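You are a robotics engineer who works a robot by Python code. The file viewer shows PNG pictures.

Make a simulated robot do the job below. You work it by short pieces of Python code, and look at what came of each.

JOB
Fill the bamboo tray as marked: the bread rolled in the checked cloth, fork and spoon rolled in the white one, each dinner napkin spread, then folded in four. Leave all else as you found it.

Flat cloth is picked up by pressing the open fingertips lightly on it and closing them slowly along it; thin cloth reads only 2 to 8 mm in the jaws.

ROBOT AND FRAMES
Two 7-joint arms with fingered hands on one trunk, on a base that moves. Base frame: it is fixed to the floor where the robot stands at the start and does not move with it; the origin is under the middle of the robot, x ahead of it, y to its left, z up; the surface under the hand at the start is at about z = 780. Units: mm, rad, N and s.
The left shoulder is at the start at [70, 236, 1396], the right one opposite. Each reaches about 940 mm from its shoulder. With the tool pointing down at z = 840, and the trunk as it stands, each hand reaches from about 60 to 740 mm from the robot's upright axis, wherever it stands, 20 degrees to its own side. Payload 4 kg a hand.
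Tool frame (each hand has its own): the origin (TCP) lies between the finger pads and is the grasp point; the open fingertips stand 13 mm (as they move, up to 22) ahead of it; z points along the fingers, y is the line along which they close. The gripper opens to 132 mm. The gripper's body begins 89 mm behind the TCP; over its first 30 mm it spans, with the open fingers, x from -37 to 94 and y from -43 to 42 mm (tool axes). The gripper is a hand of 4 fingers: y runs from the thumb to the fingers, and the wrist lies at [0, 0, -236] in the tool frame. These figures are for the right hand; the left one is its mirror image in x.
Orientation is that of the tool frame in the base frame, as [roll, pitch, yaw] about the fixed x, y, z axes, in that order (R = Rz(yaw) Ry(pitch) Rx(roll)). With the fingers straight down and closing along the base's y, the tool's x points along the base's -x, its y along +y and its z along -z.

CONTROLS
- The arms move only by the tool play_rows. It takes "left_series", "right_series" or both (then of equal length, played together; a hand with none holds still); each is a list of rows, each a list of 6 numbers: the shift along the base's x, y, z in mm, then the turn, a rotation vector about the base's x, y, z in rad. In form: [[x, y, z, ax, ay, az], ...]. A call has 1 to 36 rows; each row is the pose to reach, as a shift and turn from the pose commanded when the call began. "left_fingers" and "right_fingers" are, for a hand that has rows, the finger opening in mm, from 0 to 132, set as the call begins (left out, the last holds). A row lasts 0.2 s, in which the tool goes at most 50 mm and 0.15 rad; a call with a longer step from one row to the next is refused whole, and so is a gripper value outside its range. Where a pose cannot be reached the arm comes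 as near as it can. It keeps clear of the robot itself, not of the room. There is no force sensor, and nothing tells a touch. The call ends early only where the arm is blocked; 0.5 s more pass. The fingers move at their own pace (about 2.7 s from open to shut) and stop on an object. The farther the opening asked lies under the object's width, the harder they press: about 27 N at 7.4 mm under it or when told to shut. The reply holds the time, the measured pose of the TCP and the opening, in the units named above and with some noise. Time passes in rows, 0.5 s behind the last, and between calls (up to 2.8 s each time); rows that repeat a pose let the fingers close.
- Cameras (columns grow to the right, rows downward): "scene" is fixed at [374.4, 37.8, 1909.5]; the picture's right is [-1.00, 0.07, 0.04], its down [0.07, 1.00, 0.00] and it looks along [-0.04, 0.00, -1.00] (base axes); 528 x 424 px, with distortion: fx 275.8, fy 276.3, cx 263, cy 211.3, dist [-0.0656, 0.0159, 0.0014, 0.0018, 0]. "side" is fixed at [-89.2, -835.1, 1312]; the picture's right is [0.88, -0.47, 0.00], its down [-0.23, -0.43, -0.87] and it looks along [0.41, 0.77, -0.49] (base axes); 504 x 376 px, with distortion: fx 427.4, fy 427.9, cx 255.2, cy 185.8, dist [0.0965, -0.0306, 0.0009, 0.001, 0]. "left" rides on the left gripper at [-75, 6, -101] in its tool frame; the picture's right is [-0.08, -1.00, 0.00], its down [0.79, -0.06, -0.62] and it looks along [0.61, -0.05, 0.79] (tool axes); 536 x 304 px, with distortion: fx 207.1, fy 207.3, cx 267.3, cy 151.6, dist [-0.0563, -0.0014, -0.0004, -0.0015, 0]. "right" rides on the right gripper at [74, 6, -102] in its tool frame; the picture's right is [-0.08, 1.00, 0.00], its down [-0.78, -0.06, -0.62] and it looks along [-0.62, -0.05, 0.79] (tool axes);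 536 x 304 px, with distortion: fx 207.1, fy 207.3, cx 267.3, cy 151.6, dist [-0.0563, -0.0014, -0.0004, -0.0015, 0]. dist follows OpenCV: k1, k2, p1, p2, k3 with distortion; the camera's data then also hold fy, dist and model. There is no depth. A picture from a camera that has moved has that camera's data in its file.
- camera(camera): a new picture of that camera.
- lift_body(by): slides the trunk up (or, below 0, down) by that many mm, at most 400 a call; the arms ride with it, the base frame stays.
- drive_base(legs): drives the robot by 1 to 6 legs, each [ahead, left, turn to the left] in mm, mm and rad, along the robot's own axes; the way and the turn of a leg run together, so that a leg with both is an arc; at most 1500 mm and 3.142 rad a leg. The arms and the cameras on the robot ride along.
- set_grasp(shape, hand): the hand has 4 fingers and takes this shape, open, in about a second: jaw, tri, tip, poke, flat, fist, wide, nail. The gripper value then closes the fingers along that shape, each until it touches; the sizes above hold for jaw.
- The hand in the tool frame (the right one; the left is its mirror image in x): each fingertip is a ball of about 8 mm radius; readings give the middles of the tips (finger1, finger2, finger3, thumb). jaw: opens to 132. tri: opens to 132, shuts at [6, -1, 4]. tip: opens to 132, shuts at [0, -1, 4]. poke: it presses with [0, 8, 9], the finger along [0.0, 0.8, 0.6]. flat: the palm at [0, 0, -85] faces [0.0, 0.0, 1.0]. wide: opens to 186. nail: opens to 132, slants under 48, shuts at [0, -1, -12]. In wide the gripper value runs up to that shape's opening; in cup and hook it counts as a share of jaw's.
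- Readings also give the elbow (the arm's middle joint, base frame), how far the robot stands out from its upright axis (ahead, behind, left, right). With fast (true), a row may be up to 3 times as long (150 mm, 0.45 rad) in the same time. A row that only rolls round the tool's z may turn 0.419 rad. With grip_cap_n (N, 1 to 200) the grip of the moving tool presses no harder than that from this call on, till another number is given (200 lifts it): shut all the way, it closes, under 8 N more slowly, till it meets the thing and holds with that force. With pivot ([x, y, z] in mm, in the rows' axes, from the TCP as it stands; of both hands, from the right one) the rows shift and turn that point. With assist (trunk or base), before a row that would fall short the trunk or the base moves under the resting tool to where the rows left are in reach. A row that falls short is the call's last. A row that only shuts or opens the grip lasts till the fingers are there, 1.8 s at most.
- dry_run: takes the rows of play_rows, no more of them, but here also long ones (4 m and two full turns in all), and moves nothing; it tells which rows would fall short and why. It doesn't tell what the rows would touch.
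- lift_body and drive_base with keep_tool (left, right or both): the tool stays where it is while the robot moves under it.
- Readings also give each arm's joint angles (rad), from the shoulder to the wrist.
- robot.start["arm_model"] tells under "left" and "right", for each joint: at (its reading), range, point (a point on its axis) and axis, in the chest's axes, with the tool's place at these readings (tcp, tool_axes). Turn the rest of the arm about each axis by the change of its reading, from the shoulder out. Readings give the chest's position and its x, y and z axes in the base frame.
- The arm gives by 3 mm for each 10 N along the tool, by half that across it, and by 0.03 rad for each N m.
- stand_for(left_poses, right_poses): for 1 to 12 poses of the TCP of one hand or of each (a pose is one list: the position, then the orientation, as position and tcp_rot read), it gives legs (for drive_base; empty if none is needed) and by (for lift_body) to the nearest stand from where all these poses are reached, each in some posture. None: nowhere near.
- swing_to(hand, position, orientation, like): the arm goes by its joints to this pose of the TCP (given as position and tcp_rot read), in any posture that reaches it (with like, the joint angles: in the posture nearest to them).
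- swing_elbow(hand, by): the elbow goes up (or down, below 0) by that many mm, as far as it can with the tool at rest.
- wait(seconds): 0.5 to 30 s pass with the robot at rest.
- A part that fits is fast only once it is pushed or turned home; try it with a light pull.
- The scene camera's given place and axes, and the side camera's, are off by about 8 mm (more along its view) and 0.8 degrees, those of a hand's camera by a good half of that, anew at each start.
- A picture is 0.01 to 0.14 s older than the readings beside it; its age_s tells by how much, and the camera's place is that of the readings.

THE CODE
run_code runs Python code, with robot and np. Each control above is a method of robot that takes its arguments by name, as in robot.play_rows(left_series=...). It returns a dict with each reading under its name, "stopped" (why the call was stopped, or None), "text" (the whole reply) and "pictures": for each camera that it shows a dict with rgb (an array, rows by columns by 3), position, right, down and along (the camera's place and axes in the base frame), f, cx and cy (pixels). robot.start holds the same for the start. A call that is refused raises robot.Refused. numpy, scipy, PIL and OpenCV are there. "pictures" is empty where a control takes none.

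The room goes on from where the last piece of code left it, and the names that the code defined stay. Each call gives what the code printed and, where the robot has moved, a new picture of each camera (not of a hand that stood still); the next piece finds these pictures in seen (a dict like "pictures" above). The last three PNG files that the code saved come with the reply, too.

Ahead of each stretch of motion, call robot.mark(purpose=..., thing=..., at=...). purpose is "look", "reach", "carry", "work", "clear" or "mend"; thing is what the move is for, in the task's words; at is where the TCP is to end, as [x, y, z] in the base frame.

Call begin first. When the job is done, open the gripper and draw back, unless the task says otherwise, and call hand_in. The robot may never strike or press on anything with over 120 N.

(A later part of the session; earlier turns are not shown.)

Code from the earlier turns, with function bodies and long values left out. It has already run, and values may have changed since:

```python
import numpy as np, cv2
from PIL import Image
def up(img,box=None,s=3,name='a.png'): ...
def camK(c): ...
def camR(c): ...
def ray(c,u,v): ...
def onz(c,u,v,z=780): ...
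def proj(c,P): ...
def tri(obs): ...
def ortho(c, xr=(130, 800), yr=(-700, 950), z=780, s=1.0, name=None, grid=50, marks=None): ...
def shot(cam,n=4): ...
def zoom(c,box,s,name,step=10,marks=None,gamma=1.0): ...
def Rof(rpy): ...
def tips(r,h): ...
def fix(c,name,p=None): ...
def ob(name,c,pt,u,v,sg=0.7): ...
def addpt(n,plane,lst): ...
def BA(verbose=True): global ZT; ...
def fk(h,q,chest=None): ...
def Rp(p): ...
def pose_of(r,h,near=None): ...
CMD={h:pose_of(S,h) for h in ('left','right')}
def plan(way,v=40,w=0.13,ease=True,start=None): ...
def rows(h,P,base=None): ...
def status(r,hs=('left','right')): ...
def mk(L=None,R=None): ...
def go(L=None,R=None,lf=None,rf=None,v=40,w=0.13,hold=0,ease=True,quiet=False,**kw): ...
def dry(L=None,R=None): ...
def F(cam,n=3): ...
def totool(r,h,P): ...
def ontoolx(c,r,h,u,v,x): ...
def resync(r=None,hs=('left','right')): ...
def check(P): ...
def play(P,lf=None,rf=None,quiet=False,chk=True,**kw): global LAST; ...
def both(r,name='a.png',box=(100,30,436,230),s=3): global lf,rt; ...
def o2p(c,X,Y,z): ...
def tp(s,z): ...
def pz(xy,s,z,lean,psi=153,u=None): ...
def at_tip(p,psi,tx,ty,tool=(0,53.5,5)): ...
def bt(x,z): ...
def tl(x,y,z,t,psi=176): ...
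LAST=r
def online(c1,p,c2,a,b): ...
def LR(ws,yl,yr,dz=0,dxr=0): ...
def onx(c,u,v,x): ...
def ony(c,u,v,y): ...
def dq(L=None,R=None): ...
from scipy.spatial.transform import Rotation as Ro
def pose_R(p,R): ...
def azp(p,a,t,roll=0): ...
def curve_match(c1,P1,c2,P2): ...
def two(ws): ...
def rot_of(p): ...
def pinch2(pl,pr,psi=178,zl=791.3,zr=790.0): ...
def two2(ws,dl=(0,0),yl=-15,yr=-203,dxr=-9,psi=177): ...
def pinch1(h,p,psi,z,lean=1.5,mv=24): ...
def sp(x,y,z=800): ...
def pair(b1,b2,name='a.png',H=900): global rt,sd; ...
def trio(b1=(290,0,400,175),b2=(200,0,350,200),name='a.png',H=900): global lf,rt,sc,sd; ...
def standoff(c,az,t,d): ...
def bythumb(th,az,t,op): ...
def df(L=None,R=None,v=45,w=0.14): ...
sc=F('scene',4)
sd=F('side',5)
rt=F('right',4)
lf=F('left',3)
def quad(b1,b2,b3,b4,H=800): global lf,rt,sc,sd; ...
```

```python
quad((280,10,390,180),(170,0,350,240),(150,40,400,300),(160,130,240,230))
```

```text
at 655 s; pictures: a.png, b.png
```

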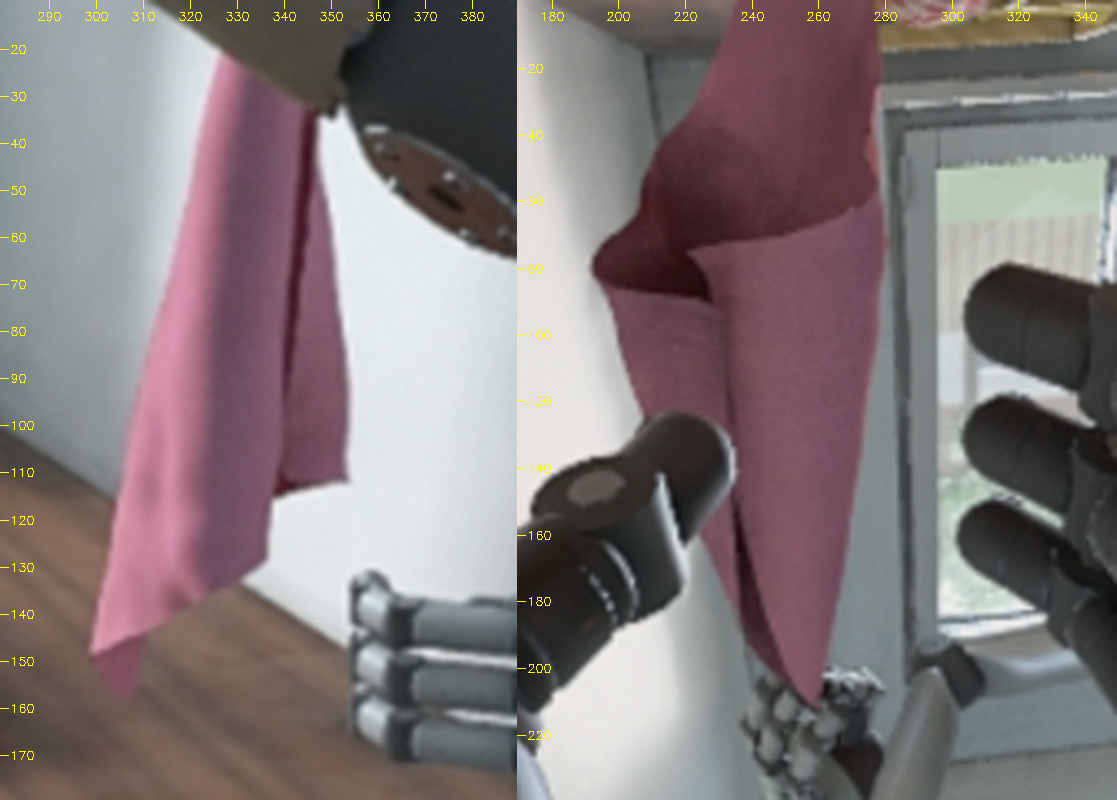

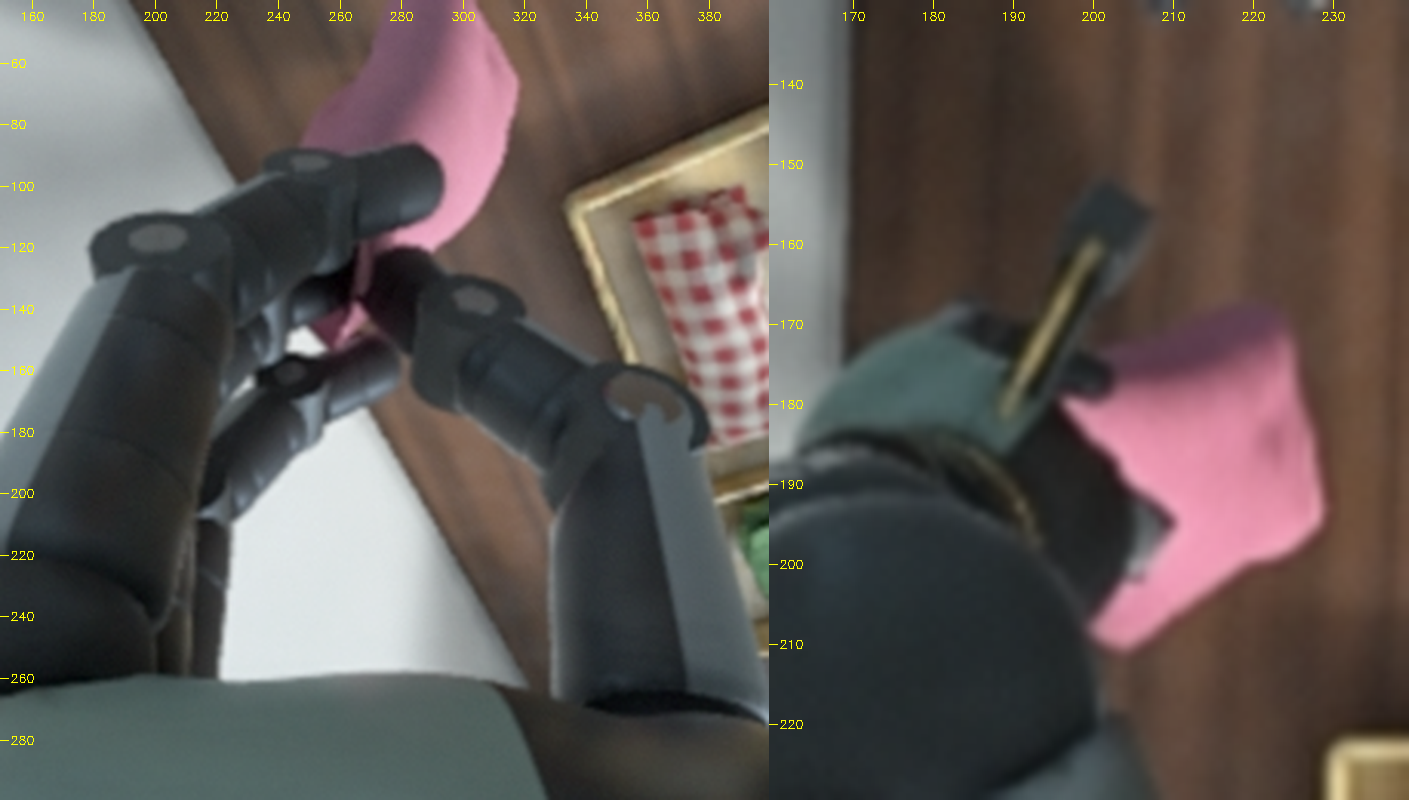

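```python
print('corner',tri([(rt,221,74),(sd,336,129)]))
print('bottom hem',curve_match(rt,[(235,72),(255,68),(274,61)],sd,[(336,129),(325,134),(312,142),(299,149)]))
print('side hem',curve_match(rt,[(229,92),(234,125),(240,165)],sd,[(336,129),(338,110),(340,85),(342,55),(343,35)]))
print('inner flap',curve_match(rt,[(227,89),(210,87),(196,85)],sd,[(338,115),(345,113),(353,112)]))
r=go(L=[[520,-30,1222,286,-14,0]],v=14,w=0.08)
```

```text
corner (array([528.2, -86.7, 941.7]), [11.924073387434964, 11.924073387434925])
bottom hem [(array([514., -96., 944.]), 5.6), (array([ 493., -107.,  944.]), 0.1), (array([ 471., -105.,  938.]), 0.0)]
side hem [(array([535., -65., 977.]), 0.3), (array([ 536.,  -62., 1027.]), 0.1), (array([ 538.,  -55., 1102.]), 0.1)]
inner flap [(array([533., -84., 969.]), 0.0), (array([557., -78., 966.]), 0.0), (array([576., -72., 962.]), 1.0)]
left at [ 519.7  -30.6 1221.8  286.3  -14.2    0.1] err [-0.3 -0.6 -0.2  0.3 -0.2  0.1] w 0.0 q [2.04, 0.29, -1.81, 1.67, -1.16, 0.47, 1.77] elb [ 378.  305. 1545.]
   tips [[-22.7, -2.8, 3.8], [0.6, 9.3, 7.4], [23.7, -0.2, 4.6], [0.3, -5.6, 2.4]]
at 657 s; pictures: scene, left, side
```

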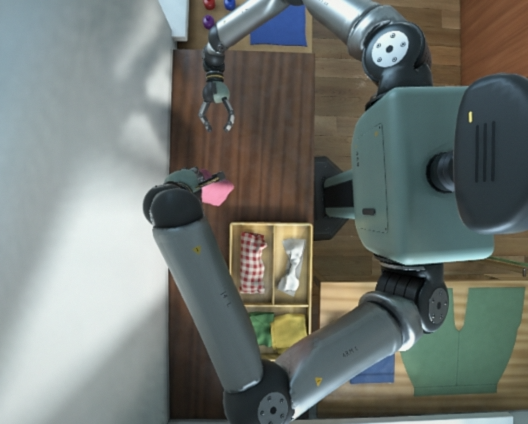

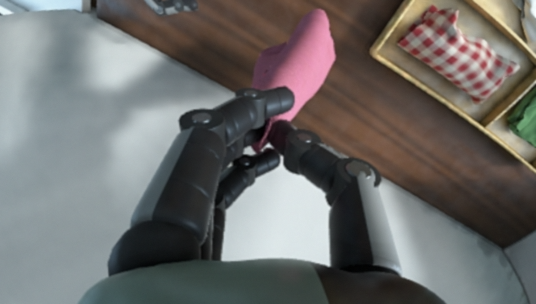

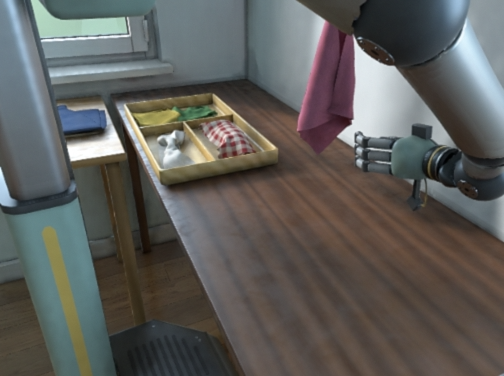

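```python
quad((270,20,380,180),(190,10,350,230),(150,0,400,260),(160,130,240,230))
```

```text
at 660 s; pictures: a.png, b.png
```

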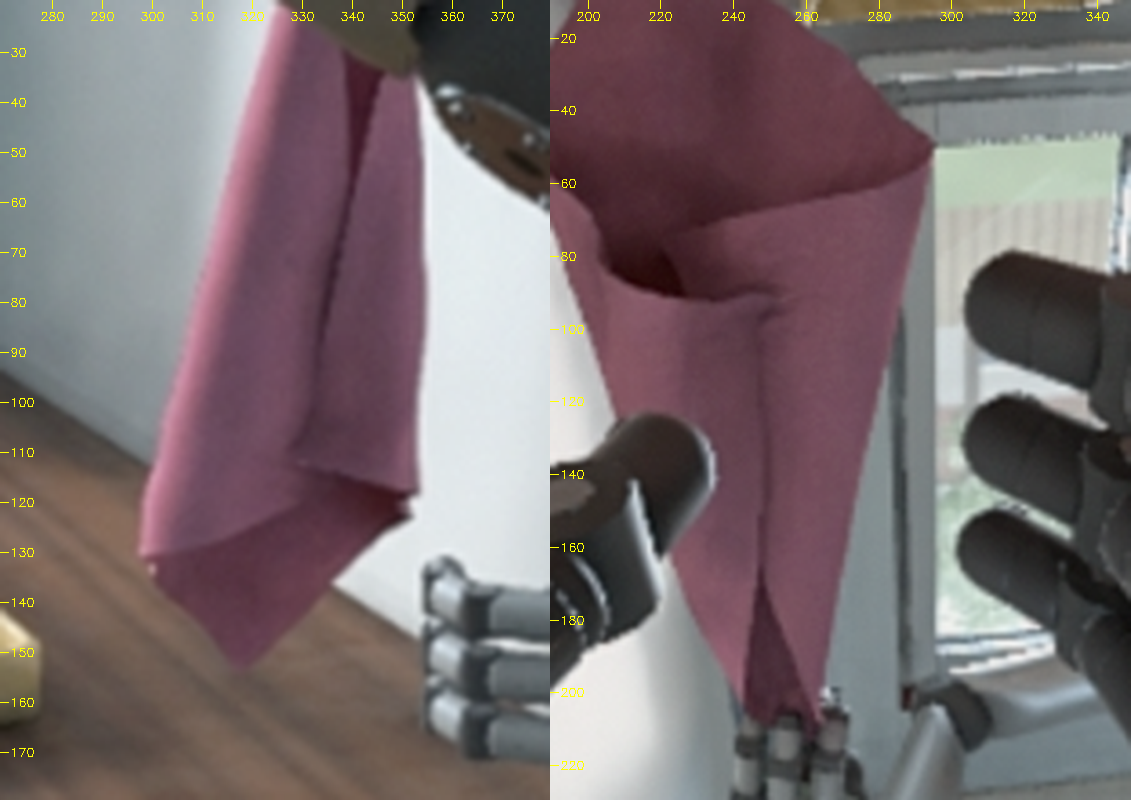

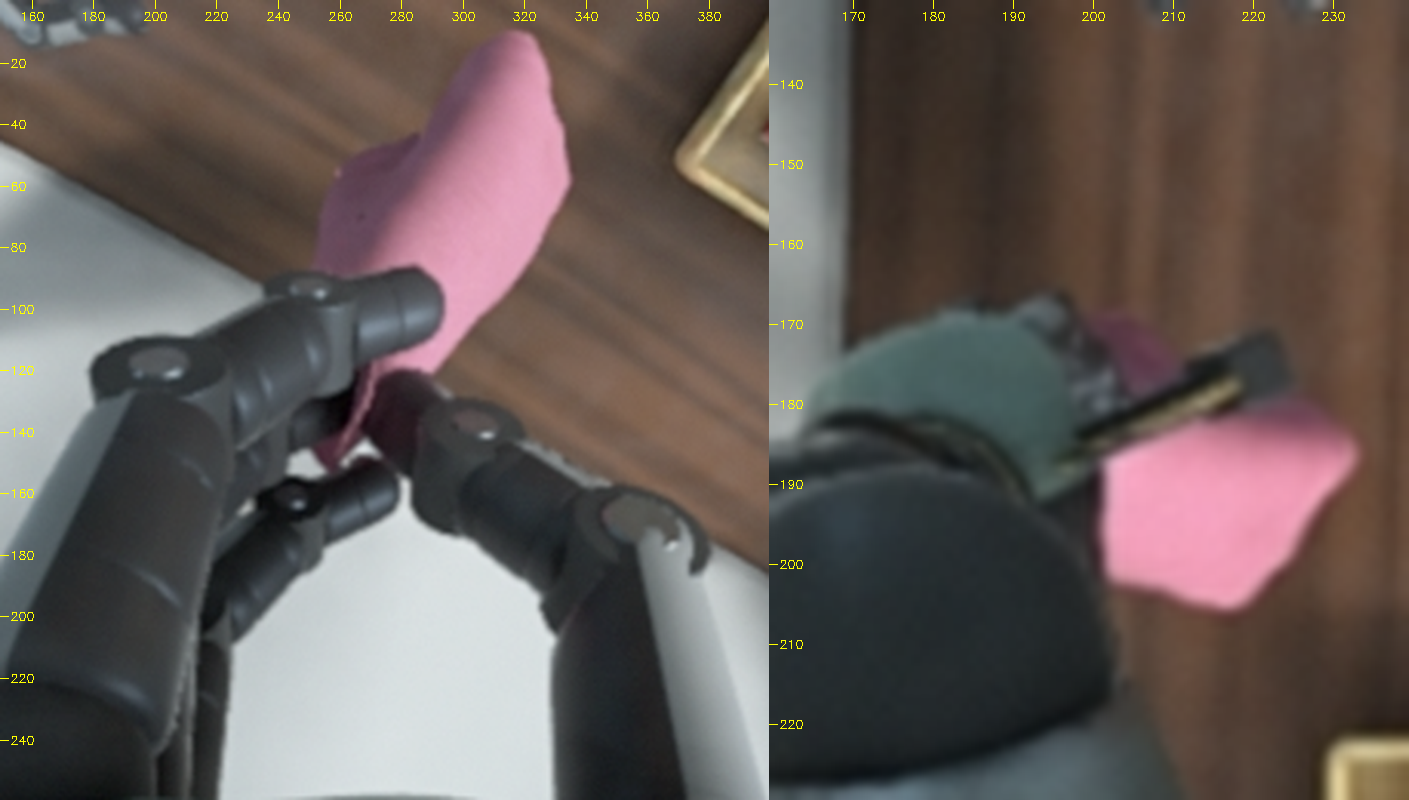

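```python
sd=F('side',4); rt=F('right',4)
a=zoom(sd,(315,95,360,130),18,None,step=10,gamma=.75); b=zoom(rt,(195,55,275,125),9,None,step=10,gamma=.6)
h=min(a.shape[0],b.shape[0]); Image.fromarray(np.hstack([a[:h],b[:h]])).save('a.png')
print('corner',tri([(rt,251.5,91),(sd,328.5,111.5)]))
print('bottom hem',curve_match(rt,[(240,92),(227,92),(212,88),(204,82)],sd,[(328.5,111.5),(337,114),(345,116.5),(353,119)]))
print('side hem',curve_match(rt,[(248,105),(248.5,130),(248,160),(245,185)],sd,[(328.5,111.5),(332,98),(335,80),(339,60),(343,45),(346,34)]))
print('inner bottom hem',curve_match(rt,[(221,74),(240,69),(265,64),(290,56)],sd,[(338,116),(328,120),(312,127),(298,130)]))
print('inner side hem',curve_match(rt,[(252,175),(257,190)],sd,[(340,55),(339,45),(338,31)]))
```

```text
corner (array([503.2, -71.4, 976.1]), [0.45763558534489185, 0.45763558534483295])
bottom hem [(array([516., -91., 973.]), 0.0), (array([ 529., -105.,  969.]), 0.0), (array([ 545., -109.,  962.]), 0.0), (array([557., -96., 956.]), 0.5)]
side hem [(array([511., -67., 996.]), 0.1), (array([ 514.,  -69., 1033.]), 0.2), (array([ 521.,  -67., 1086.]), 0.1), (array([ 532.,  -67., 1135.]), 0.0)]
inner bottom hem [(array([544., -57., 953.]), 0.5), (array([517., -57., 949.]), 0.1), (array([483., -61., 944.]), 0.1), (array([449., -53., 937.]), 0.0)]
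inner side hem [(array([ 517.,  -70., 1114.]), 0.0), (array([ 512.,  -66., 1149.]), 0.1)]
at 660 s; pictures: a.png
```

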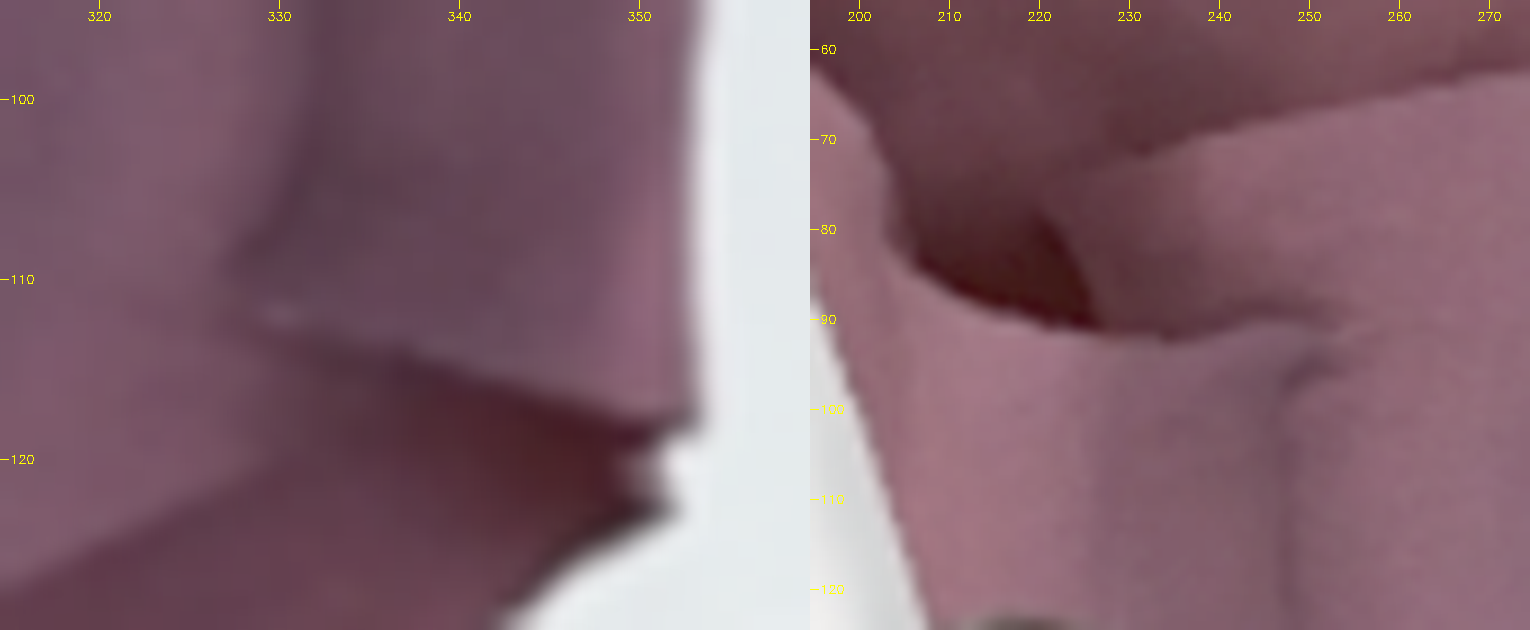

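```python
def byfing(f,az,t,op):
    R=Ro.from_euler('z',az-90,degrees=True).as_matrix()@Rp([0,0,0,180,t,0])
    return pose_R(np.array(f,float)-R@np.array([0,op/2+8,5.2]),R)
op=60
Rw=[byfing((440,-150,980),50,84,op),byfing((462,-90,990),16,88,op)]
R2=[byfing(p,15,88,op) for p in [(490,-52,990),(526,-52,990),(520,-75,990),(505,-95,990)]]
print(Rw); print(df(R=Rw+R2))
```

```text
[[np.float64(465.78550380861674), np.float64(-178.387538619925), np.float64(980.5435480089918), np.float64(140.0), np.float64(64.35), np.float64(-53.99)], [np.float64(467.478703690361), np.float64(-127.96038555959011), np.float64(990.181477382853), np.float64(106.0), np.float64(24.26), np.float64(-84.59)]]
('OK', 20)
at 660 s; pictures: scene, side
```

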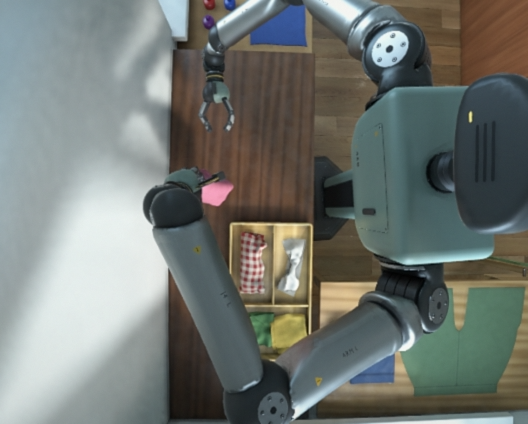

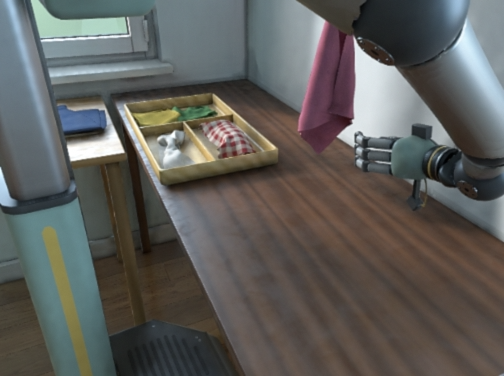

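```python
robot.mark(purpose='reach',thing='side corner of the pink dinner napkin',at=[510,-95,990])
r=go(R=Rw+[byfing((488,-54,990),15,88,op)],v=[26,22,12],w=0.13,rf=op)
def look(b=(170,0,400,220)):
    global rt,lf,sc,sd
    rt=F('right',1); lf=F('left',1); sc=F('scene',1); sd=F('side',1)
    zoom(rt,b,4.2,'a.png',step=20,gamma=.7)
    a=zoom(lf,(150,0,380,170),4,None,step=20,gamma=.85); c=zoom(sc,(185,140,265,215),9.07,None,step=10)
    h=min(a.shape[0],c.shape[0]); Image.fromarray(np.hstack([a[:h],c[:h]])).save('b.png')
look()
```

```text
right at [492.4 -92.2 990.5 104.9  22.2 -85. ] err [-0.4 -0.1  0.3 -0.1 -0.5  0. ] w 59.1 q [-0.07, 0.6, -1.08, 1.92, 0.87, -0.05, -1.27] elb [  65. -407. 1090.]
   tips [[22.3, 38.2, 5.7], [-0.3, 37.9, 4.8], [-22.7, 37.8, 5.1], [0.1, -38.4, 4.1]]
at 666 s; pictures: scene, right, side, a.png, b.png
```

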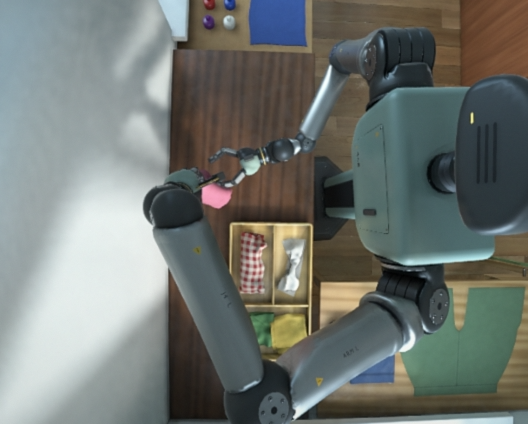

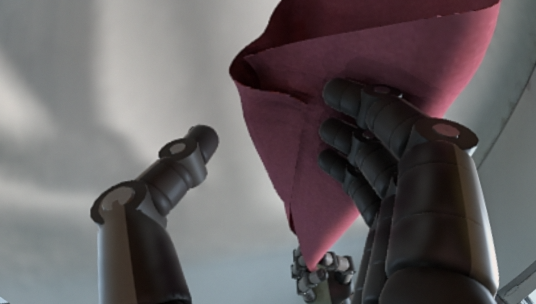

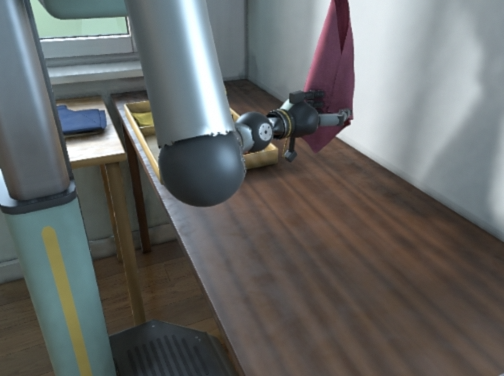

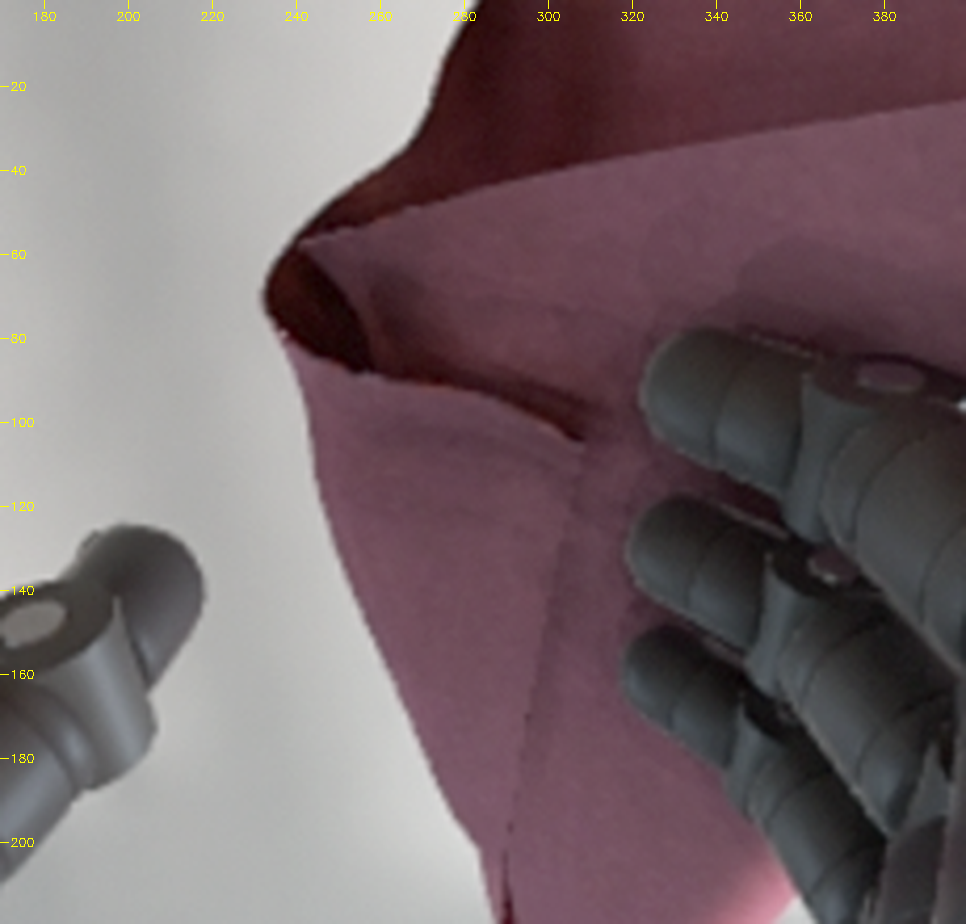

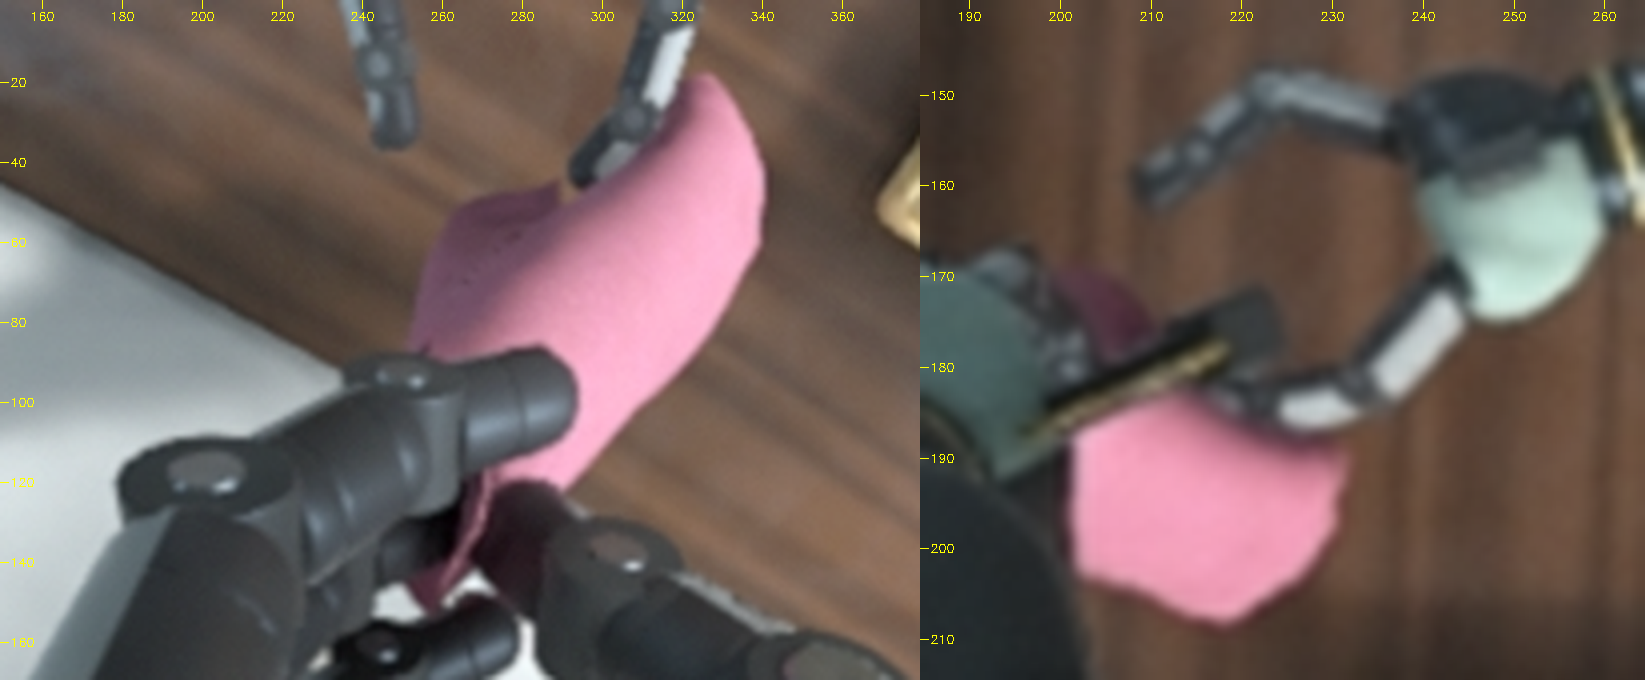

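```python
print('corner',tri([(rt,308.5,104.5),(lf,289,45)]))
print('bottom hem',curve_match(rt,[(296,98),(283,92.5),(258,88)],lf,[(289,45),(280,47.5),(270,49),(263,53),(258,62)]))
print(np.round(tips(LAST,'right')))
print('inner corner',tri([(rt,241,57),(sd,341,120)]))
zoom(sd,(300,70,370,155),10,'a.png',step=10,gamma=.8)
```

```text
corner (array([501.8, -64. , 981.7]), [0.602024089374516, 0.602024089374467])
bottom hem [(array([506., -70., 978.]), 0.1), (array([511., -76., 975.]), 0.0), (array([520., -90., 973.]), 0.0)]
[[ 487.  -54.  968.]
 [ 487.  -54.  990.]
 [ 489.  -54. 1013.]
 [ 506. -128.  990.]]
inner corner (array([523.7, -95.7, 956.7]), [2.8721274493048323, 2.8721274493047786])
at 666 s; pictures: a.png
```

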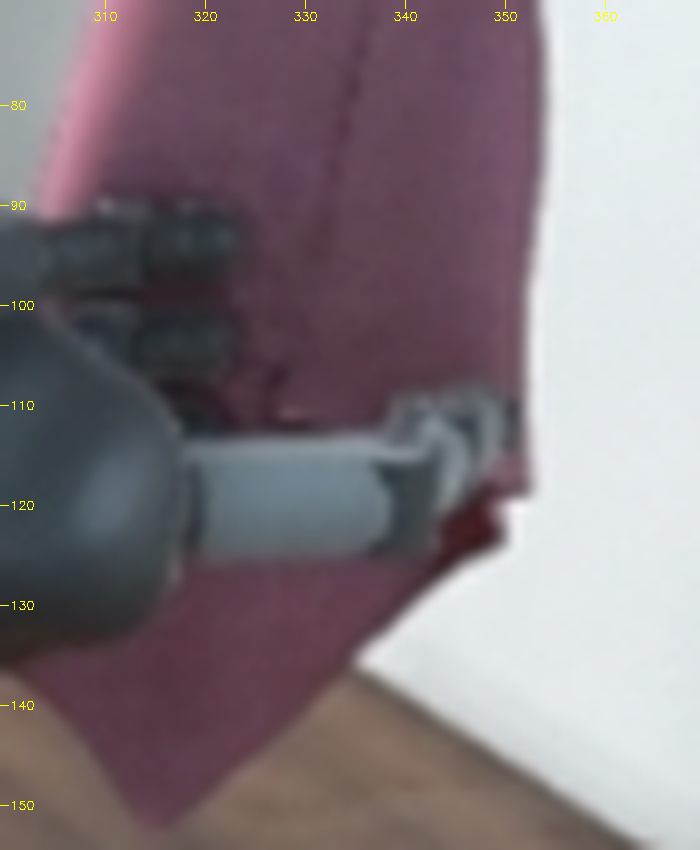

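```python
print(CMD); 
look()
```

```text
{'left': array([ 520.,  -30., 1222.,  286.,  -14.,    0.]), 'right': array([492.8, -92.1, 990.2, 105. ,  22.8, -85. ])}
at 666 s; pictures: a.png, b.png
```

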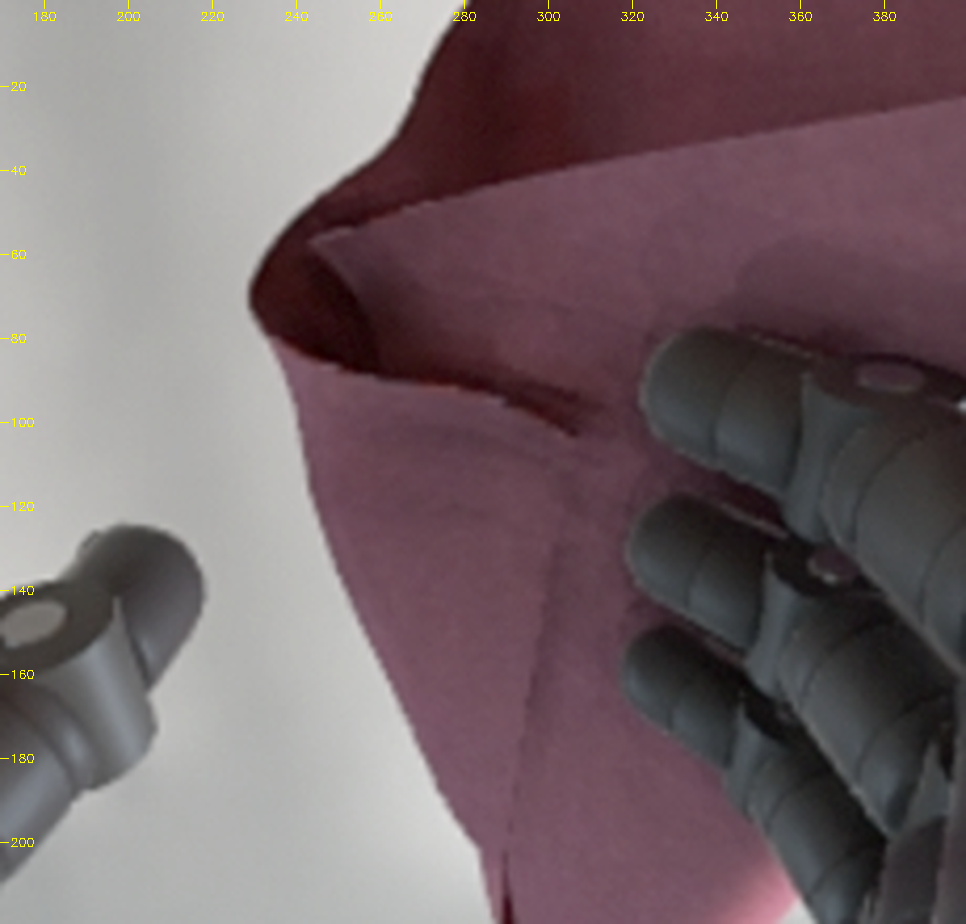

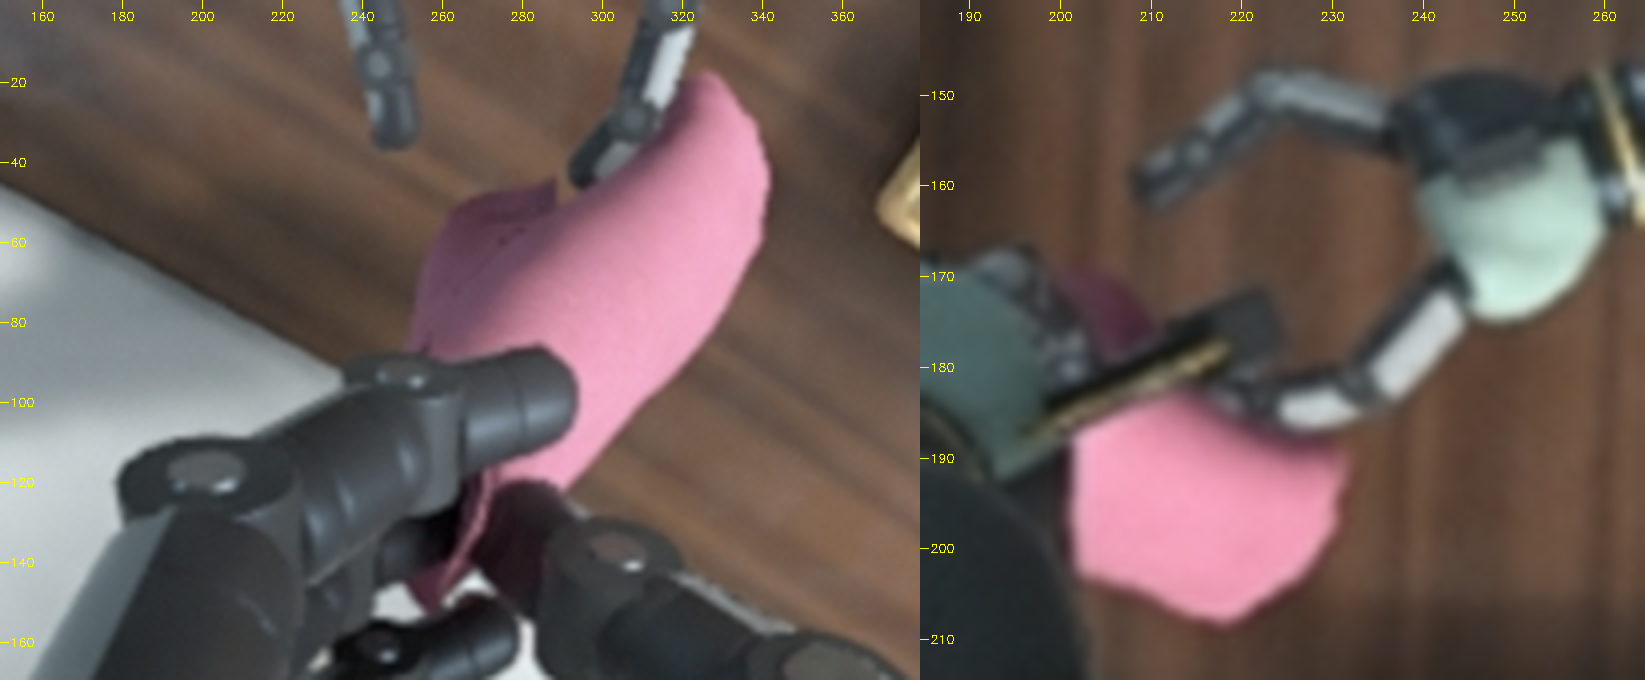

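```python
print(op)
robot.mark(purpose='reach',thing='pink napkin, second corner',at=[510,-85,992])
W=[byfing((491,-46,992),15,88,60),byfing((500,-44,993),15,88,60)]
print(df(R=W))
r=go(R=W,v=5,quiet=True); print(tips(r,'right'))
look()
```

```text
60
('OK', 1)
[[ 498.6  -44.   970. ]
 [ 498.7  -44.2  992.6]
 [ 499.8  -43.9 1015. ]
 [ 517.5 -118.2  992.6]]
at 668 s; pictures: scene, right, side, a.png, b.png
```

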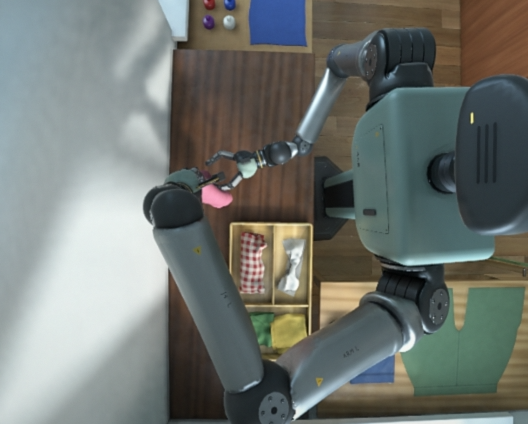

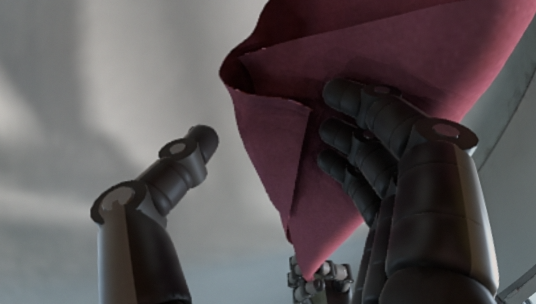

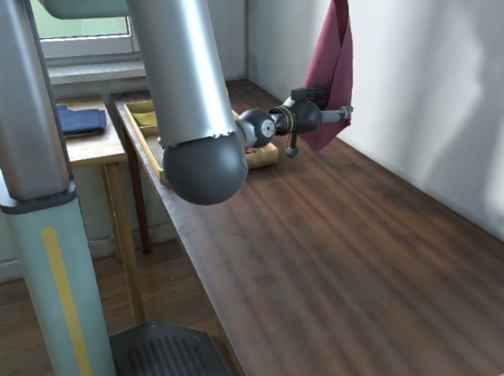

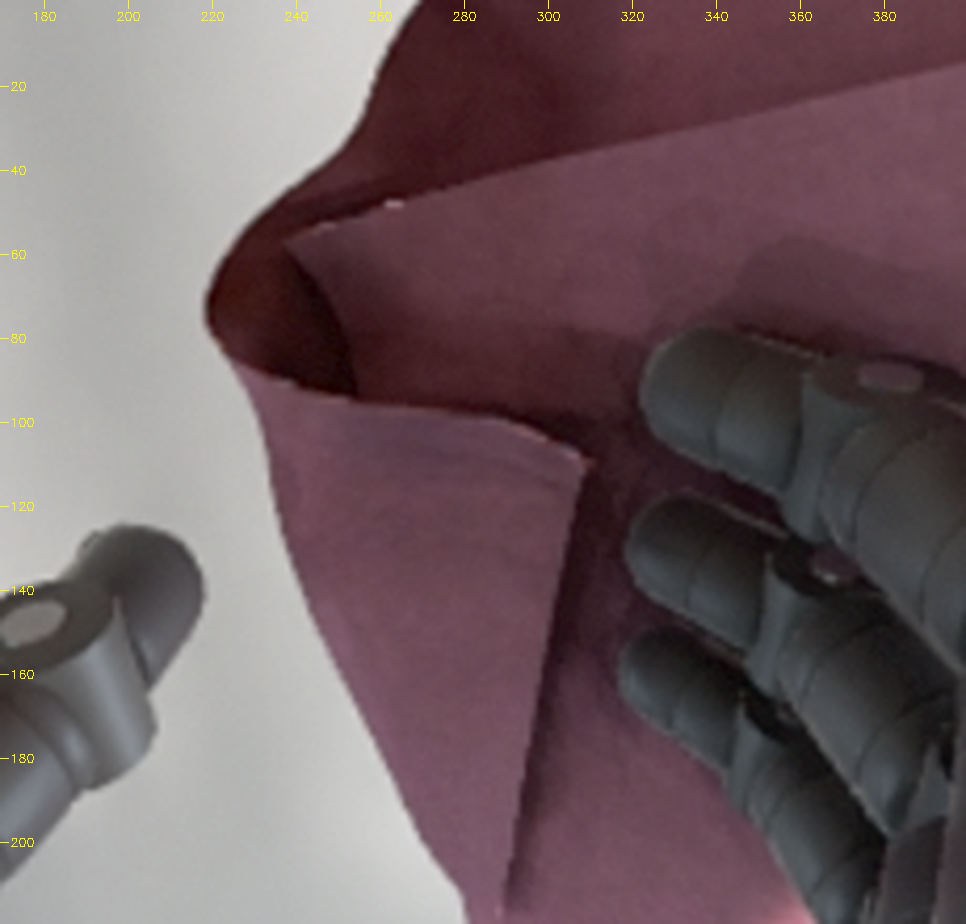

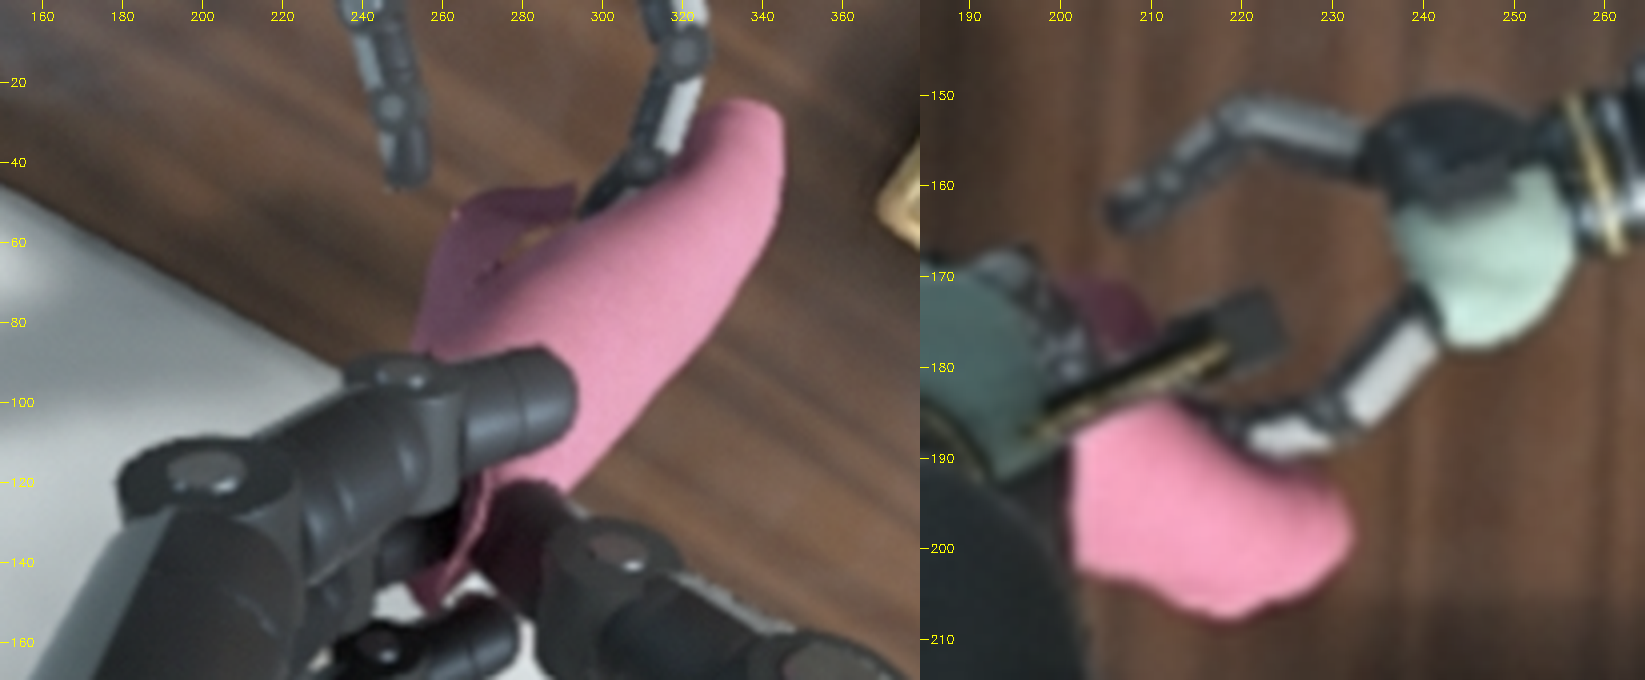

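```python
print(tri([(rt,310,110),(lf,293,45)]))
print(tri([(rt,308,112),(lf,293,45)]))
for p in [(499,-44,970),(499,-44,993),(500,-44,1015)]: print(proj(rt,np.array(p,float)),proj(lf,np.array(p,float)))
for u,v in [(305,130),(301,150),(297,175),(292,200)]:
    print([np.round(ony(rt,u,v,y),0) for y in (-55,-62,-70)])
```

```text
(array([499.3, -58.2, 980.7]), [0.7509207713315433, 0.75092077133154])
(array([499.4, -58.7, 981.8]), [0.16414598566585592, 0.16414598566587688])
[[334.3  87.3]] [[302.4  48.1]]
[[330.3 125.4]] [[301.1  49.7]]
[[326.2 154.1]] [[299.3  52.2]]
[array([ 511.,  -55., 1000.]), array([495., -62., 990.]), array([477., -70., 978.])]
[array([ 516.,  -55., 1020.]), array([ 500.,  -62., 1007.]), array([481., -70., 992.])]
[array([ 524.,  -55., 1051.]), array([ 506.,  -62., 1033.]), array([ 486.,  -70., 1013.])]
[array([ 537.,  -55., 1097.]), array([ 517.,  -62., 1072.]), array([ 495.,  -70., 1045.])]
at 668 s; pictures: none, as the robot has not moved
```

```python
W=[byfing((514,-44,994),15,88,60),byfing((524,-50,995),15,88,60),byfing((524,-64,995),15,88,60),byfing((518,-80,995),15,88,60)]
print(df(R=W))
r=go(R=W,v=8,quiet=True); print(tips(r,'right'))
look()
```

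```text
('OK', 2)
[[ 517.3  -80.6  972.6]
 [ 517.4  -80.8  995.3]
 [ 518.5  -80.5 1017.6]
 [ 536.2 -154.8  995.2]]
at 671 s; pictures: scene, right, side, a.png, b.png
```

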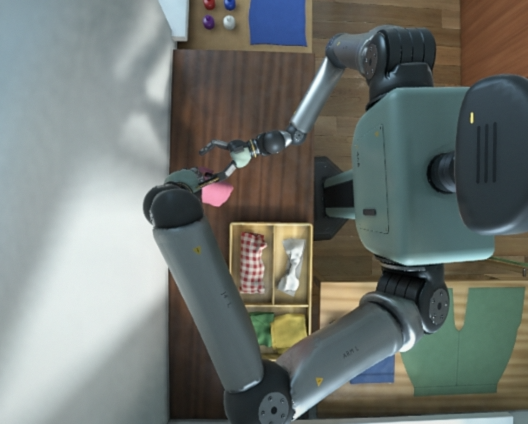

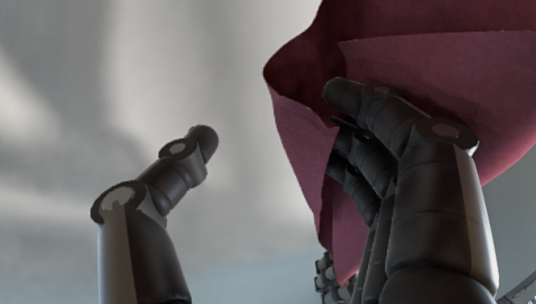

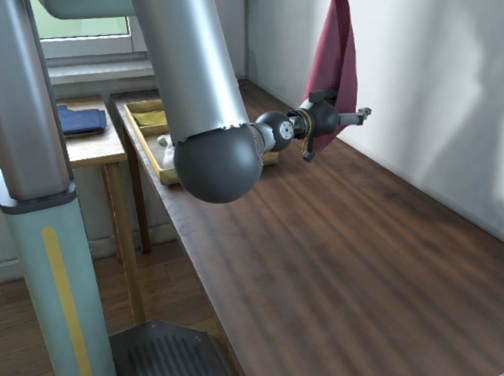

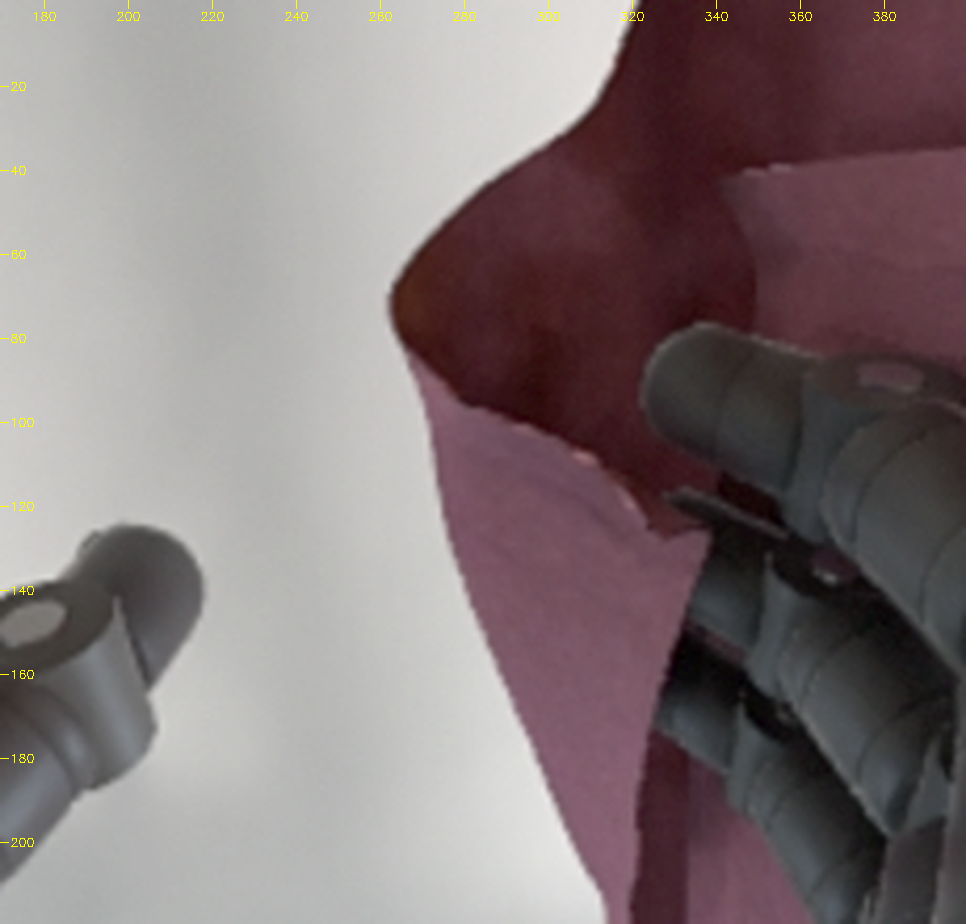

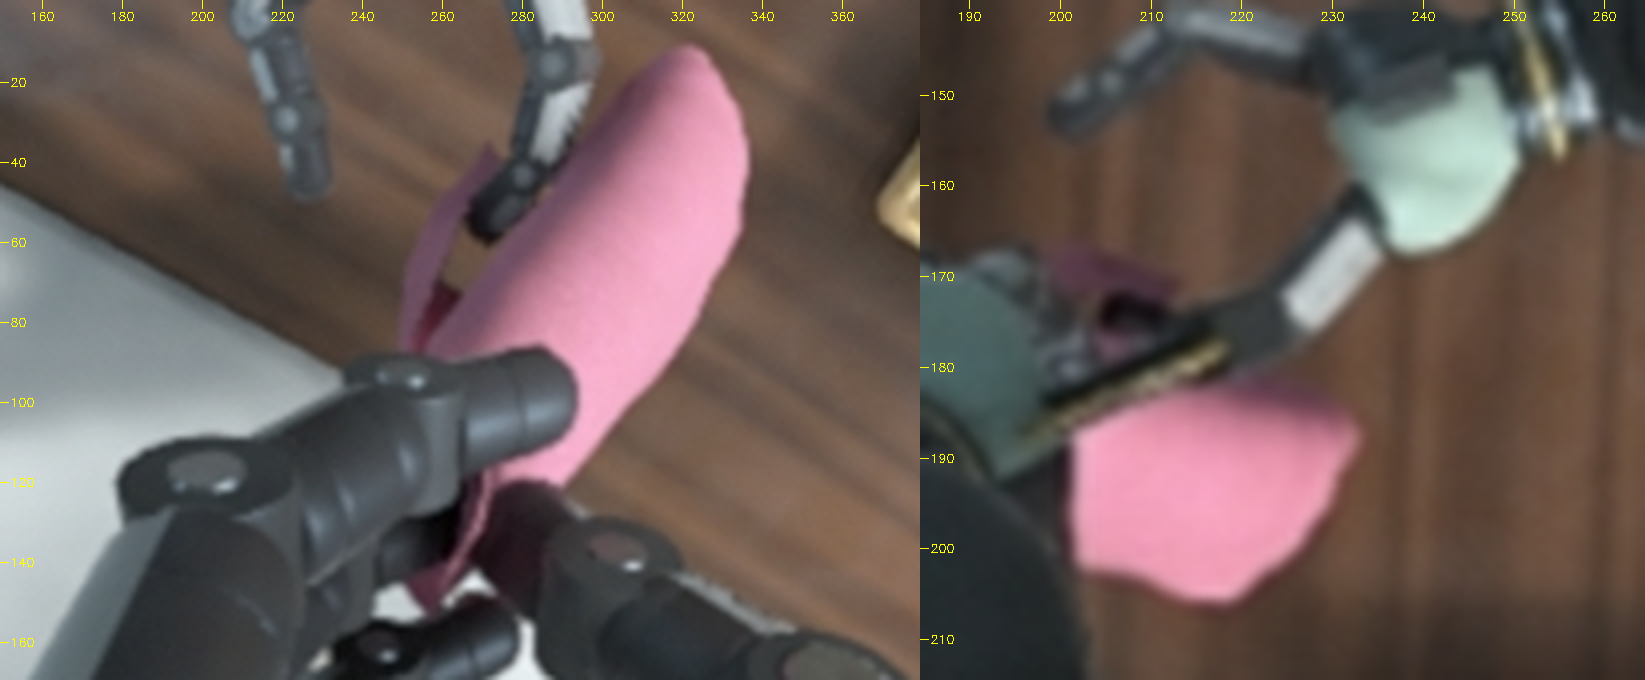

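```python
print(tri([(rt,339,126),(lf,272,36)]))
print(curve_match(rt,[(339,126),(326,127),(311,109),(295,101),(280,96),(267,83),(262,72)],lf,[(272,36),(262,48),(256,58),(251,70),(250,80)]))
for u,v in [(335,138),(329,158),(324,178),(321,200)]:
    print([np.round(ony(rt,u,v,y),0) for y in (-86,-90,-94)])
for u,v in [(326,127),(311,109),(295,101),(280,96)]:
    print([np.round(ony(rt,u,v,y),0) for y in (-90,-95,-100,-105)])
```

```text
(array([499. , -91. , 983.9]), [3.300649610697818, 3.3006496106977807])
[(array([499., -91., 984.]), 3.3), (array([500., -94., 984.]), 0.3), (array([509., -98., 977.]), 0.1), (array([ 520., -102.,  977.]), 0.0), (array([ 534., -106.,  978.]), 0.1), (array([ 553., -109.,  976.]), 0.0), (array([ 558., -110.,  970.]), 0.0)]
[array([503., -86., 994.]), array([497., -90., 989.]), array([491., -94., 985.])]
[array([ 506.,  -86., 1009.]), array([ 500.,  -90., 1004.]), array([493., -94., 998.])]
[array([ 509.,  -86., 1028.]), array([ 502.,  -90., 1021.]), array([ 496.,  -94., 1014.])]
[array([ 509.,  -86., 1050.]), array([ 503.,  -90., 1041.]), array([ 496.,  -94., 1032.])]
[array([506., -90., 988.]), array([498., -95., 982.]), array([ 489., -100.,  977.]), array([ 481., -105.,  971.])]
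[array([525., -90., 986.]), array([515., -95., 980.]), array([ 504., -100.,  975.]), array([ 494., -105.,  970.])]
[array([551., -90., 991.]), array([538., -95., 985.]), array([ 525., -100.,  979.]), array([ 512., -105.,  973.])]
[array([ 588.,  -90., 1000.]), array([571., -95., 993.]), array([ 554., -100.,  987.]), array([ 538., -105.,  980.])]
at 671 s; pictures: none, as the robot has not moved
```

```python
r=go(R=[byfing((520,-85,996),15,88,0)],rf=0,v=3.5,ease=False,hold=3,grip_cap_n=7.5); print(tips(r,'right')); print(CMD)
look()
```

```text
right at [515.7 -93.7 996.9 104.9  22.2 -85. ] err [-1.4  0.4  0.7 -0.1 -0.6 -0. ] w 0.0 q [-0.04, 0.59, -1.04, 1.9, 0.82, -0.08, -1.25] elb [  75. -406. 1090.]
   tips [[23.4, 2.8, 4.3], [-0.2, 8.8, 7.3], [-23.2, 1.4, 6.4], [-0.6, -8.5, 4.9]]
[[ 518.3  -90.2  973.3]
 [ 520.5  -83.3  996.8]
 [ 522.4  -90.4 1019.8]
 [ 522.6 -100.7  997.4]]
{'left': array([ 520.,  -30., 1222.,  286.,  -14.,    0.]), 'right': array([517.1, -94.1, 996.2, 105. ,  22.8, -85. ])}
at 676 s; pictures: scene, right, side, a.png, b.png
```

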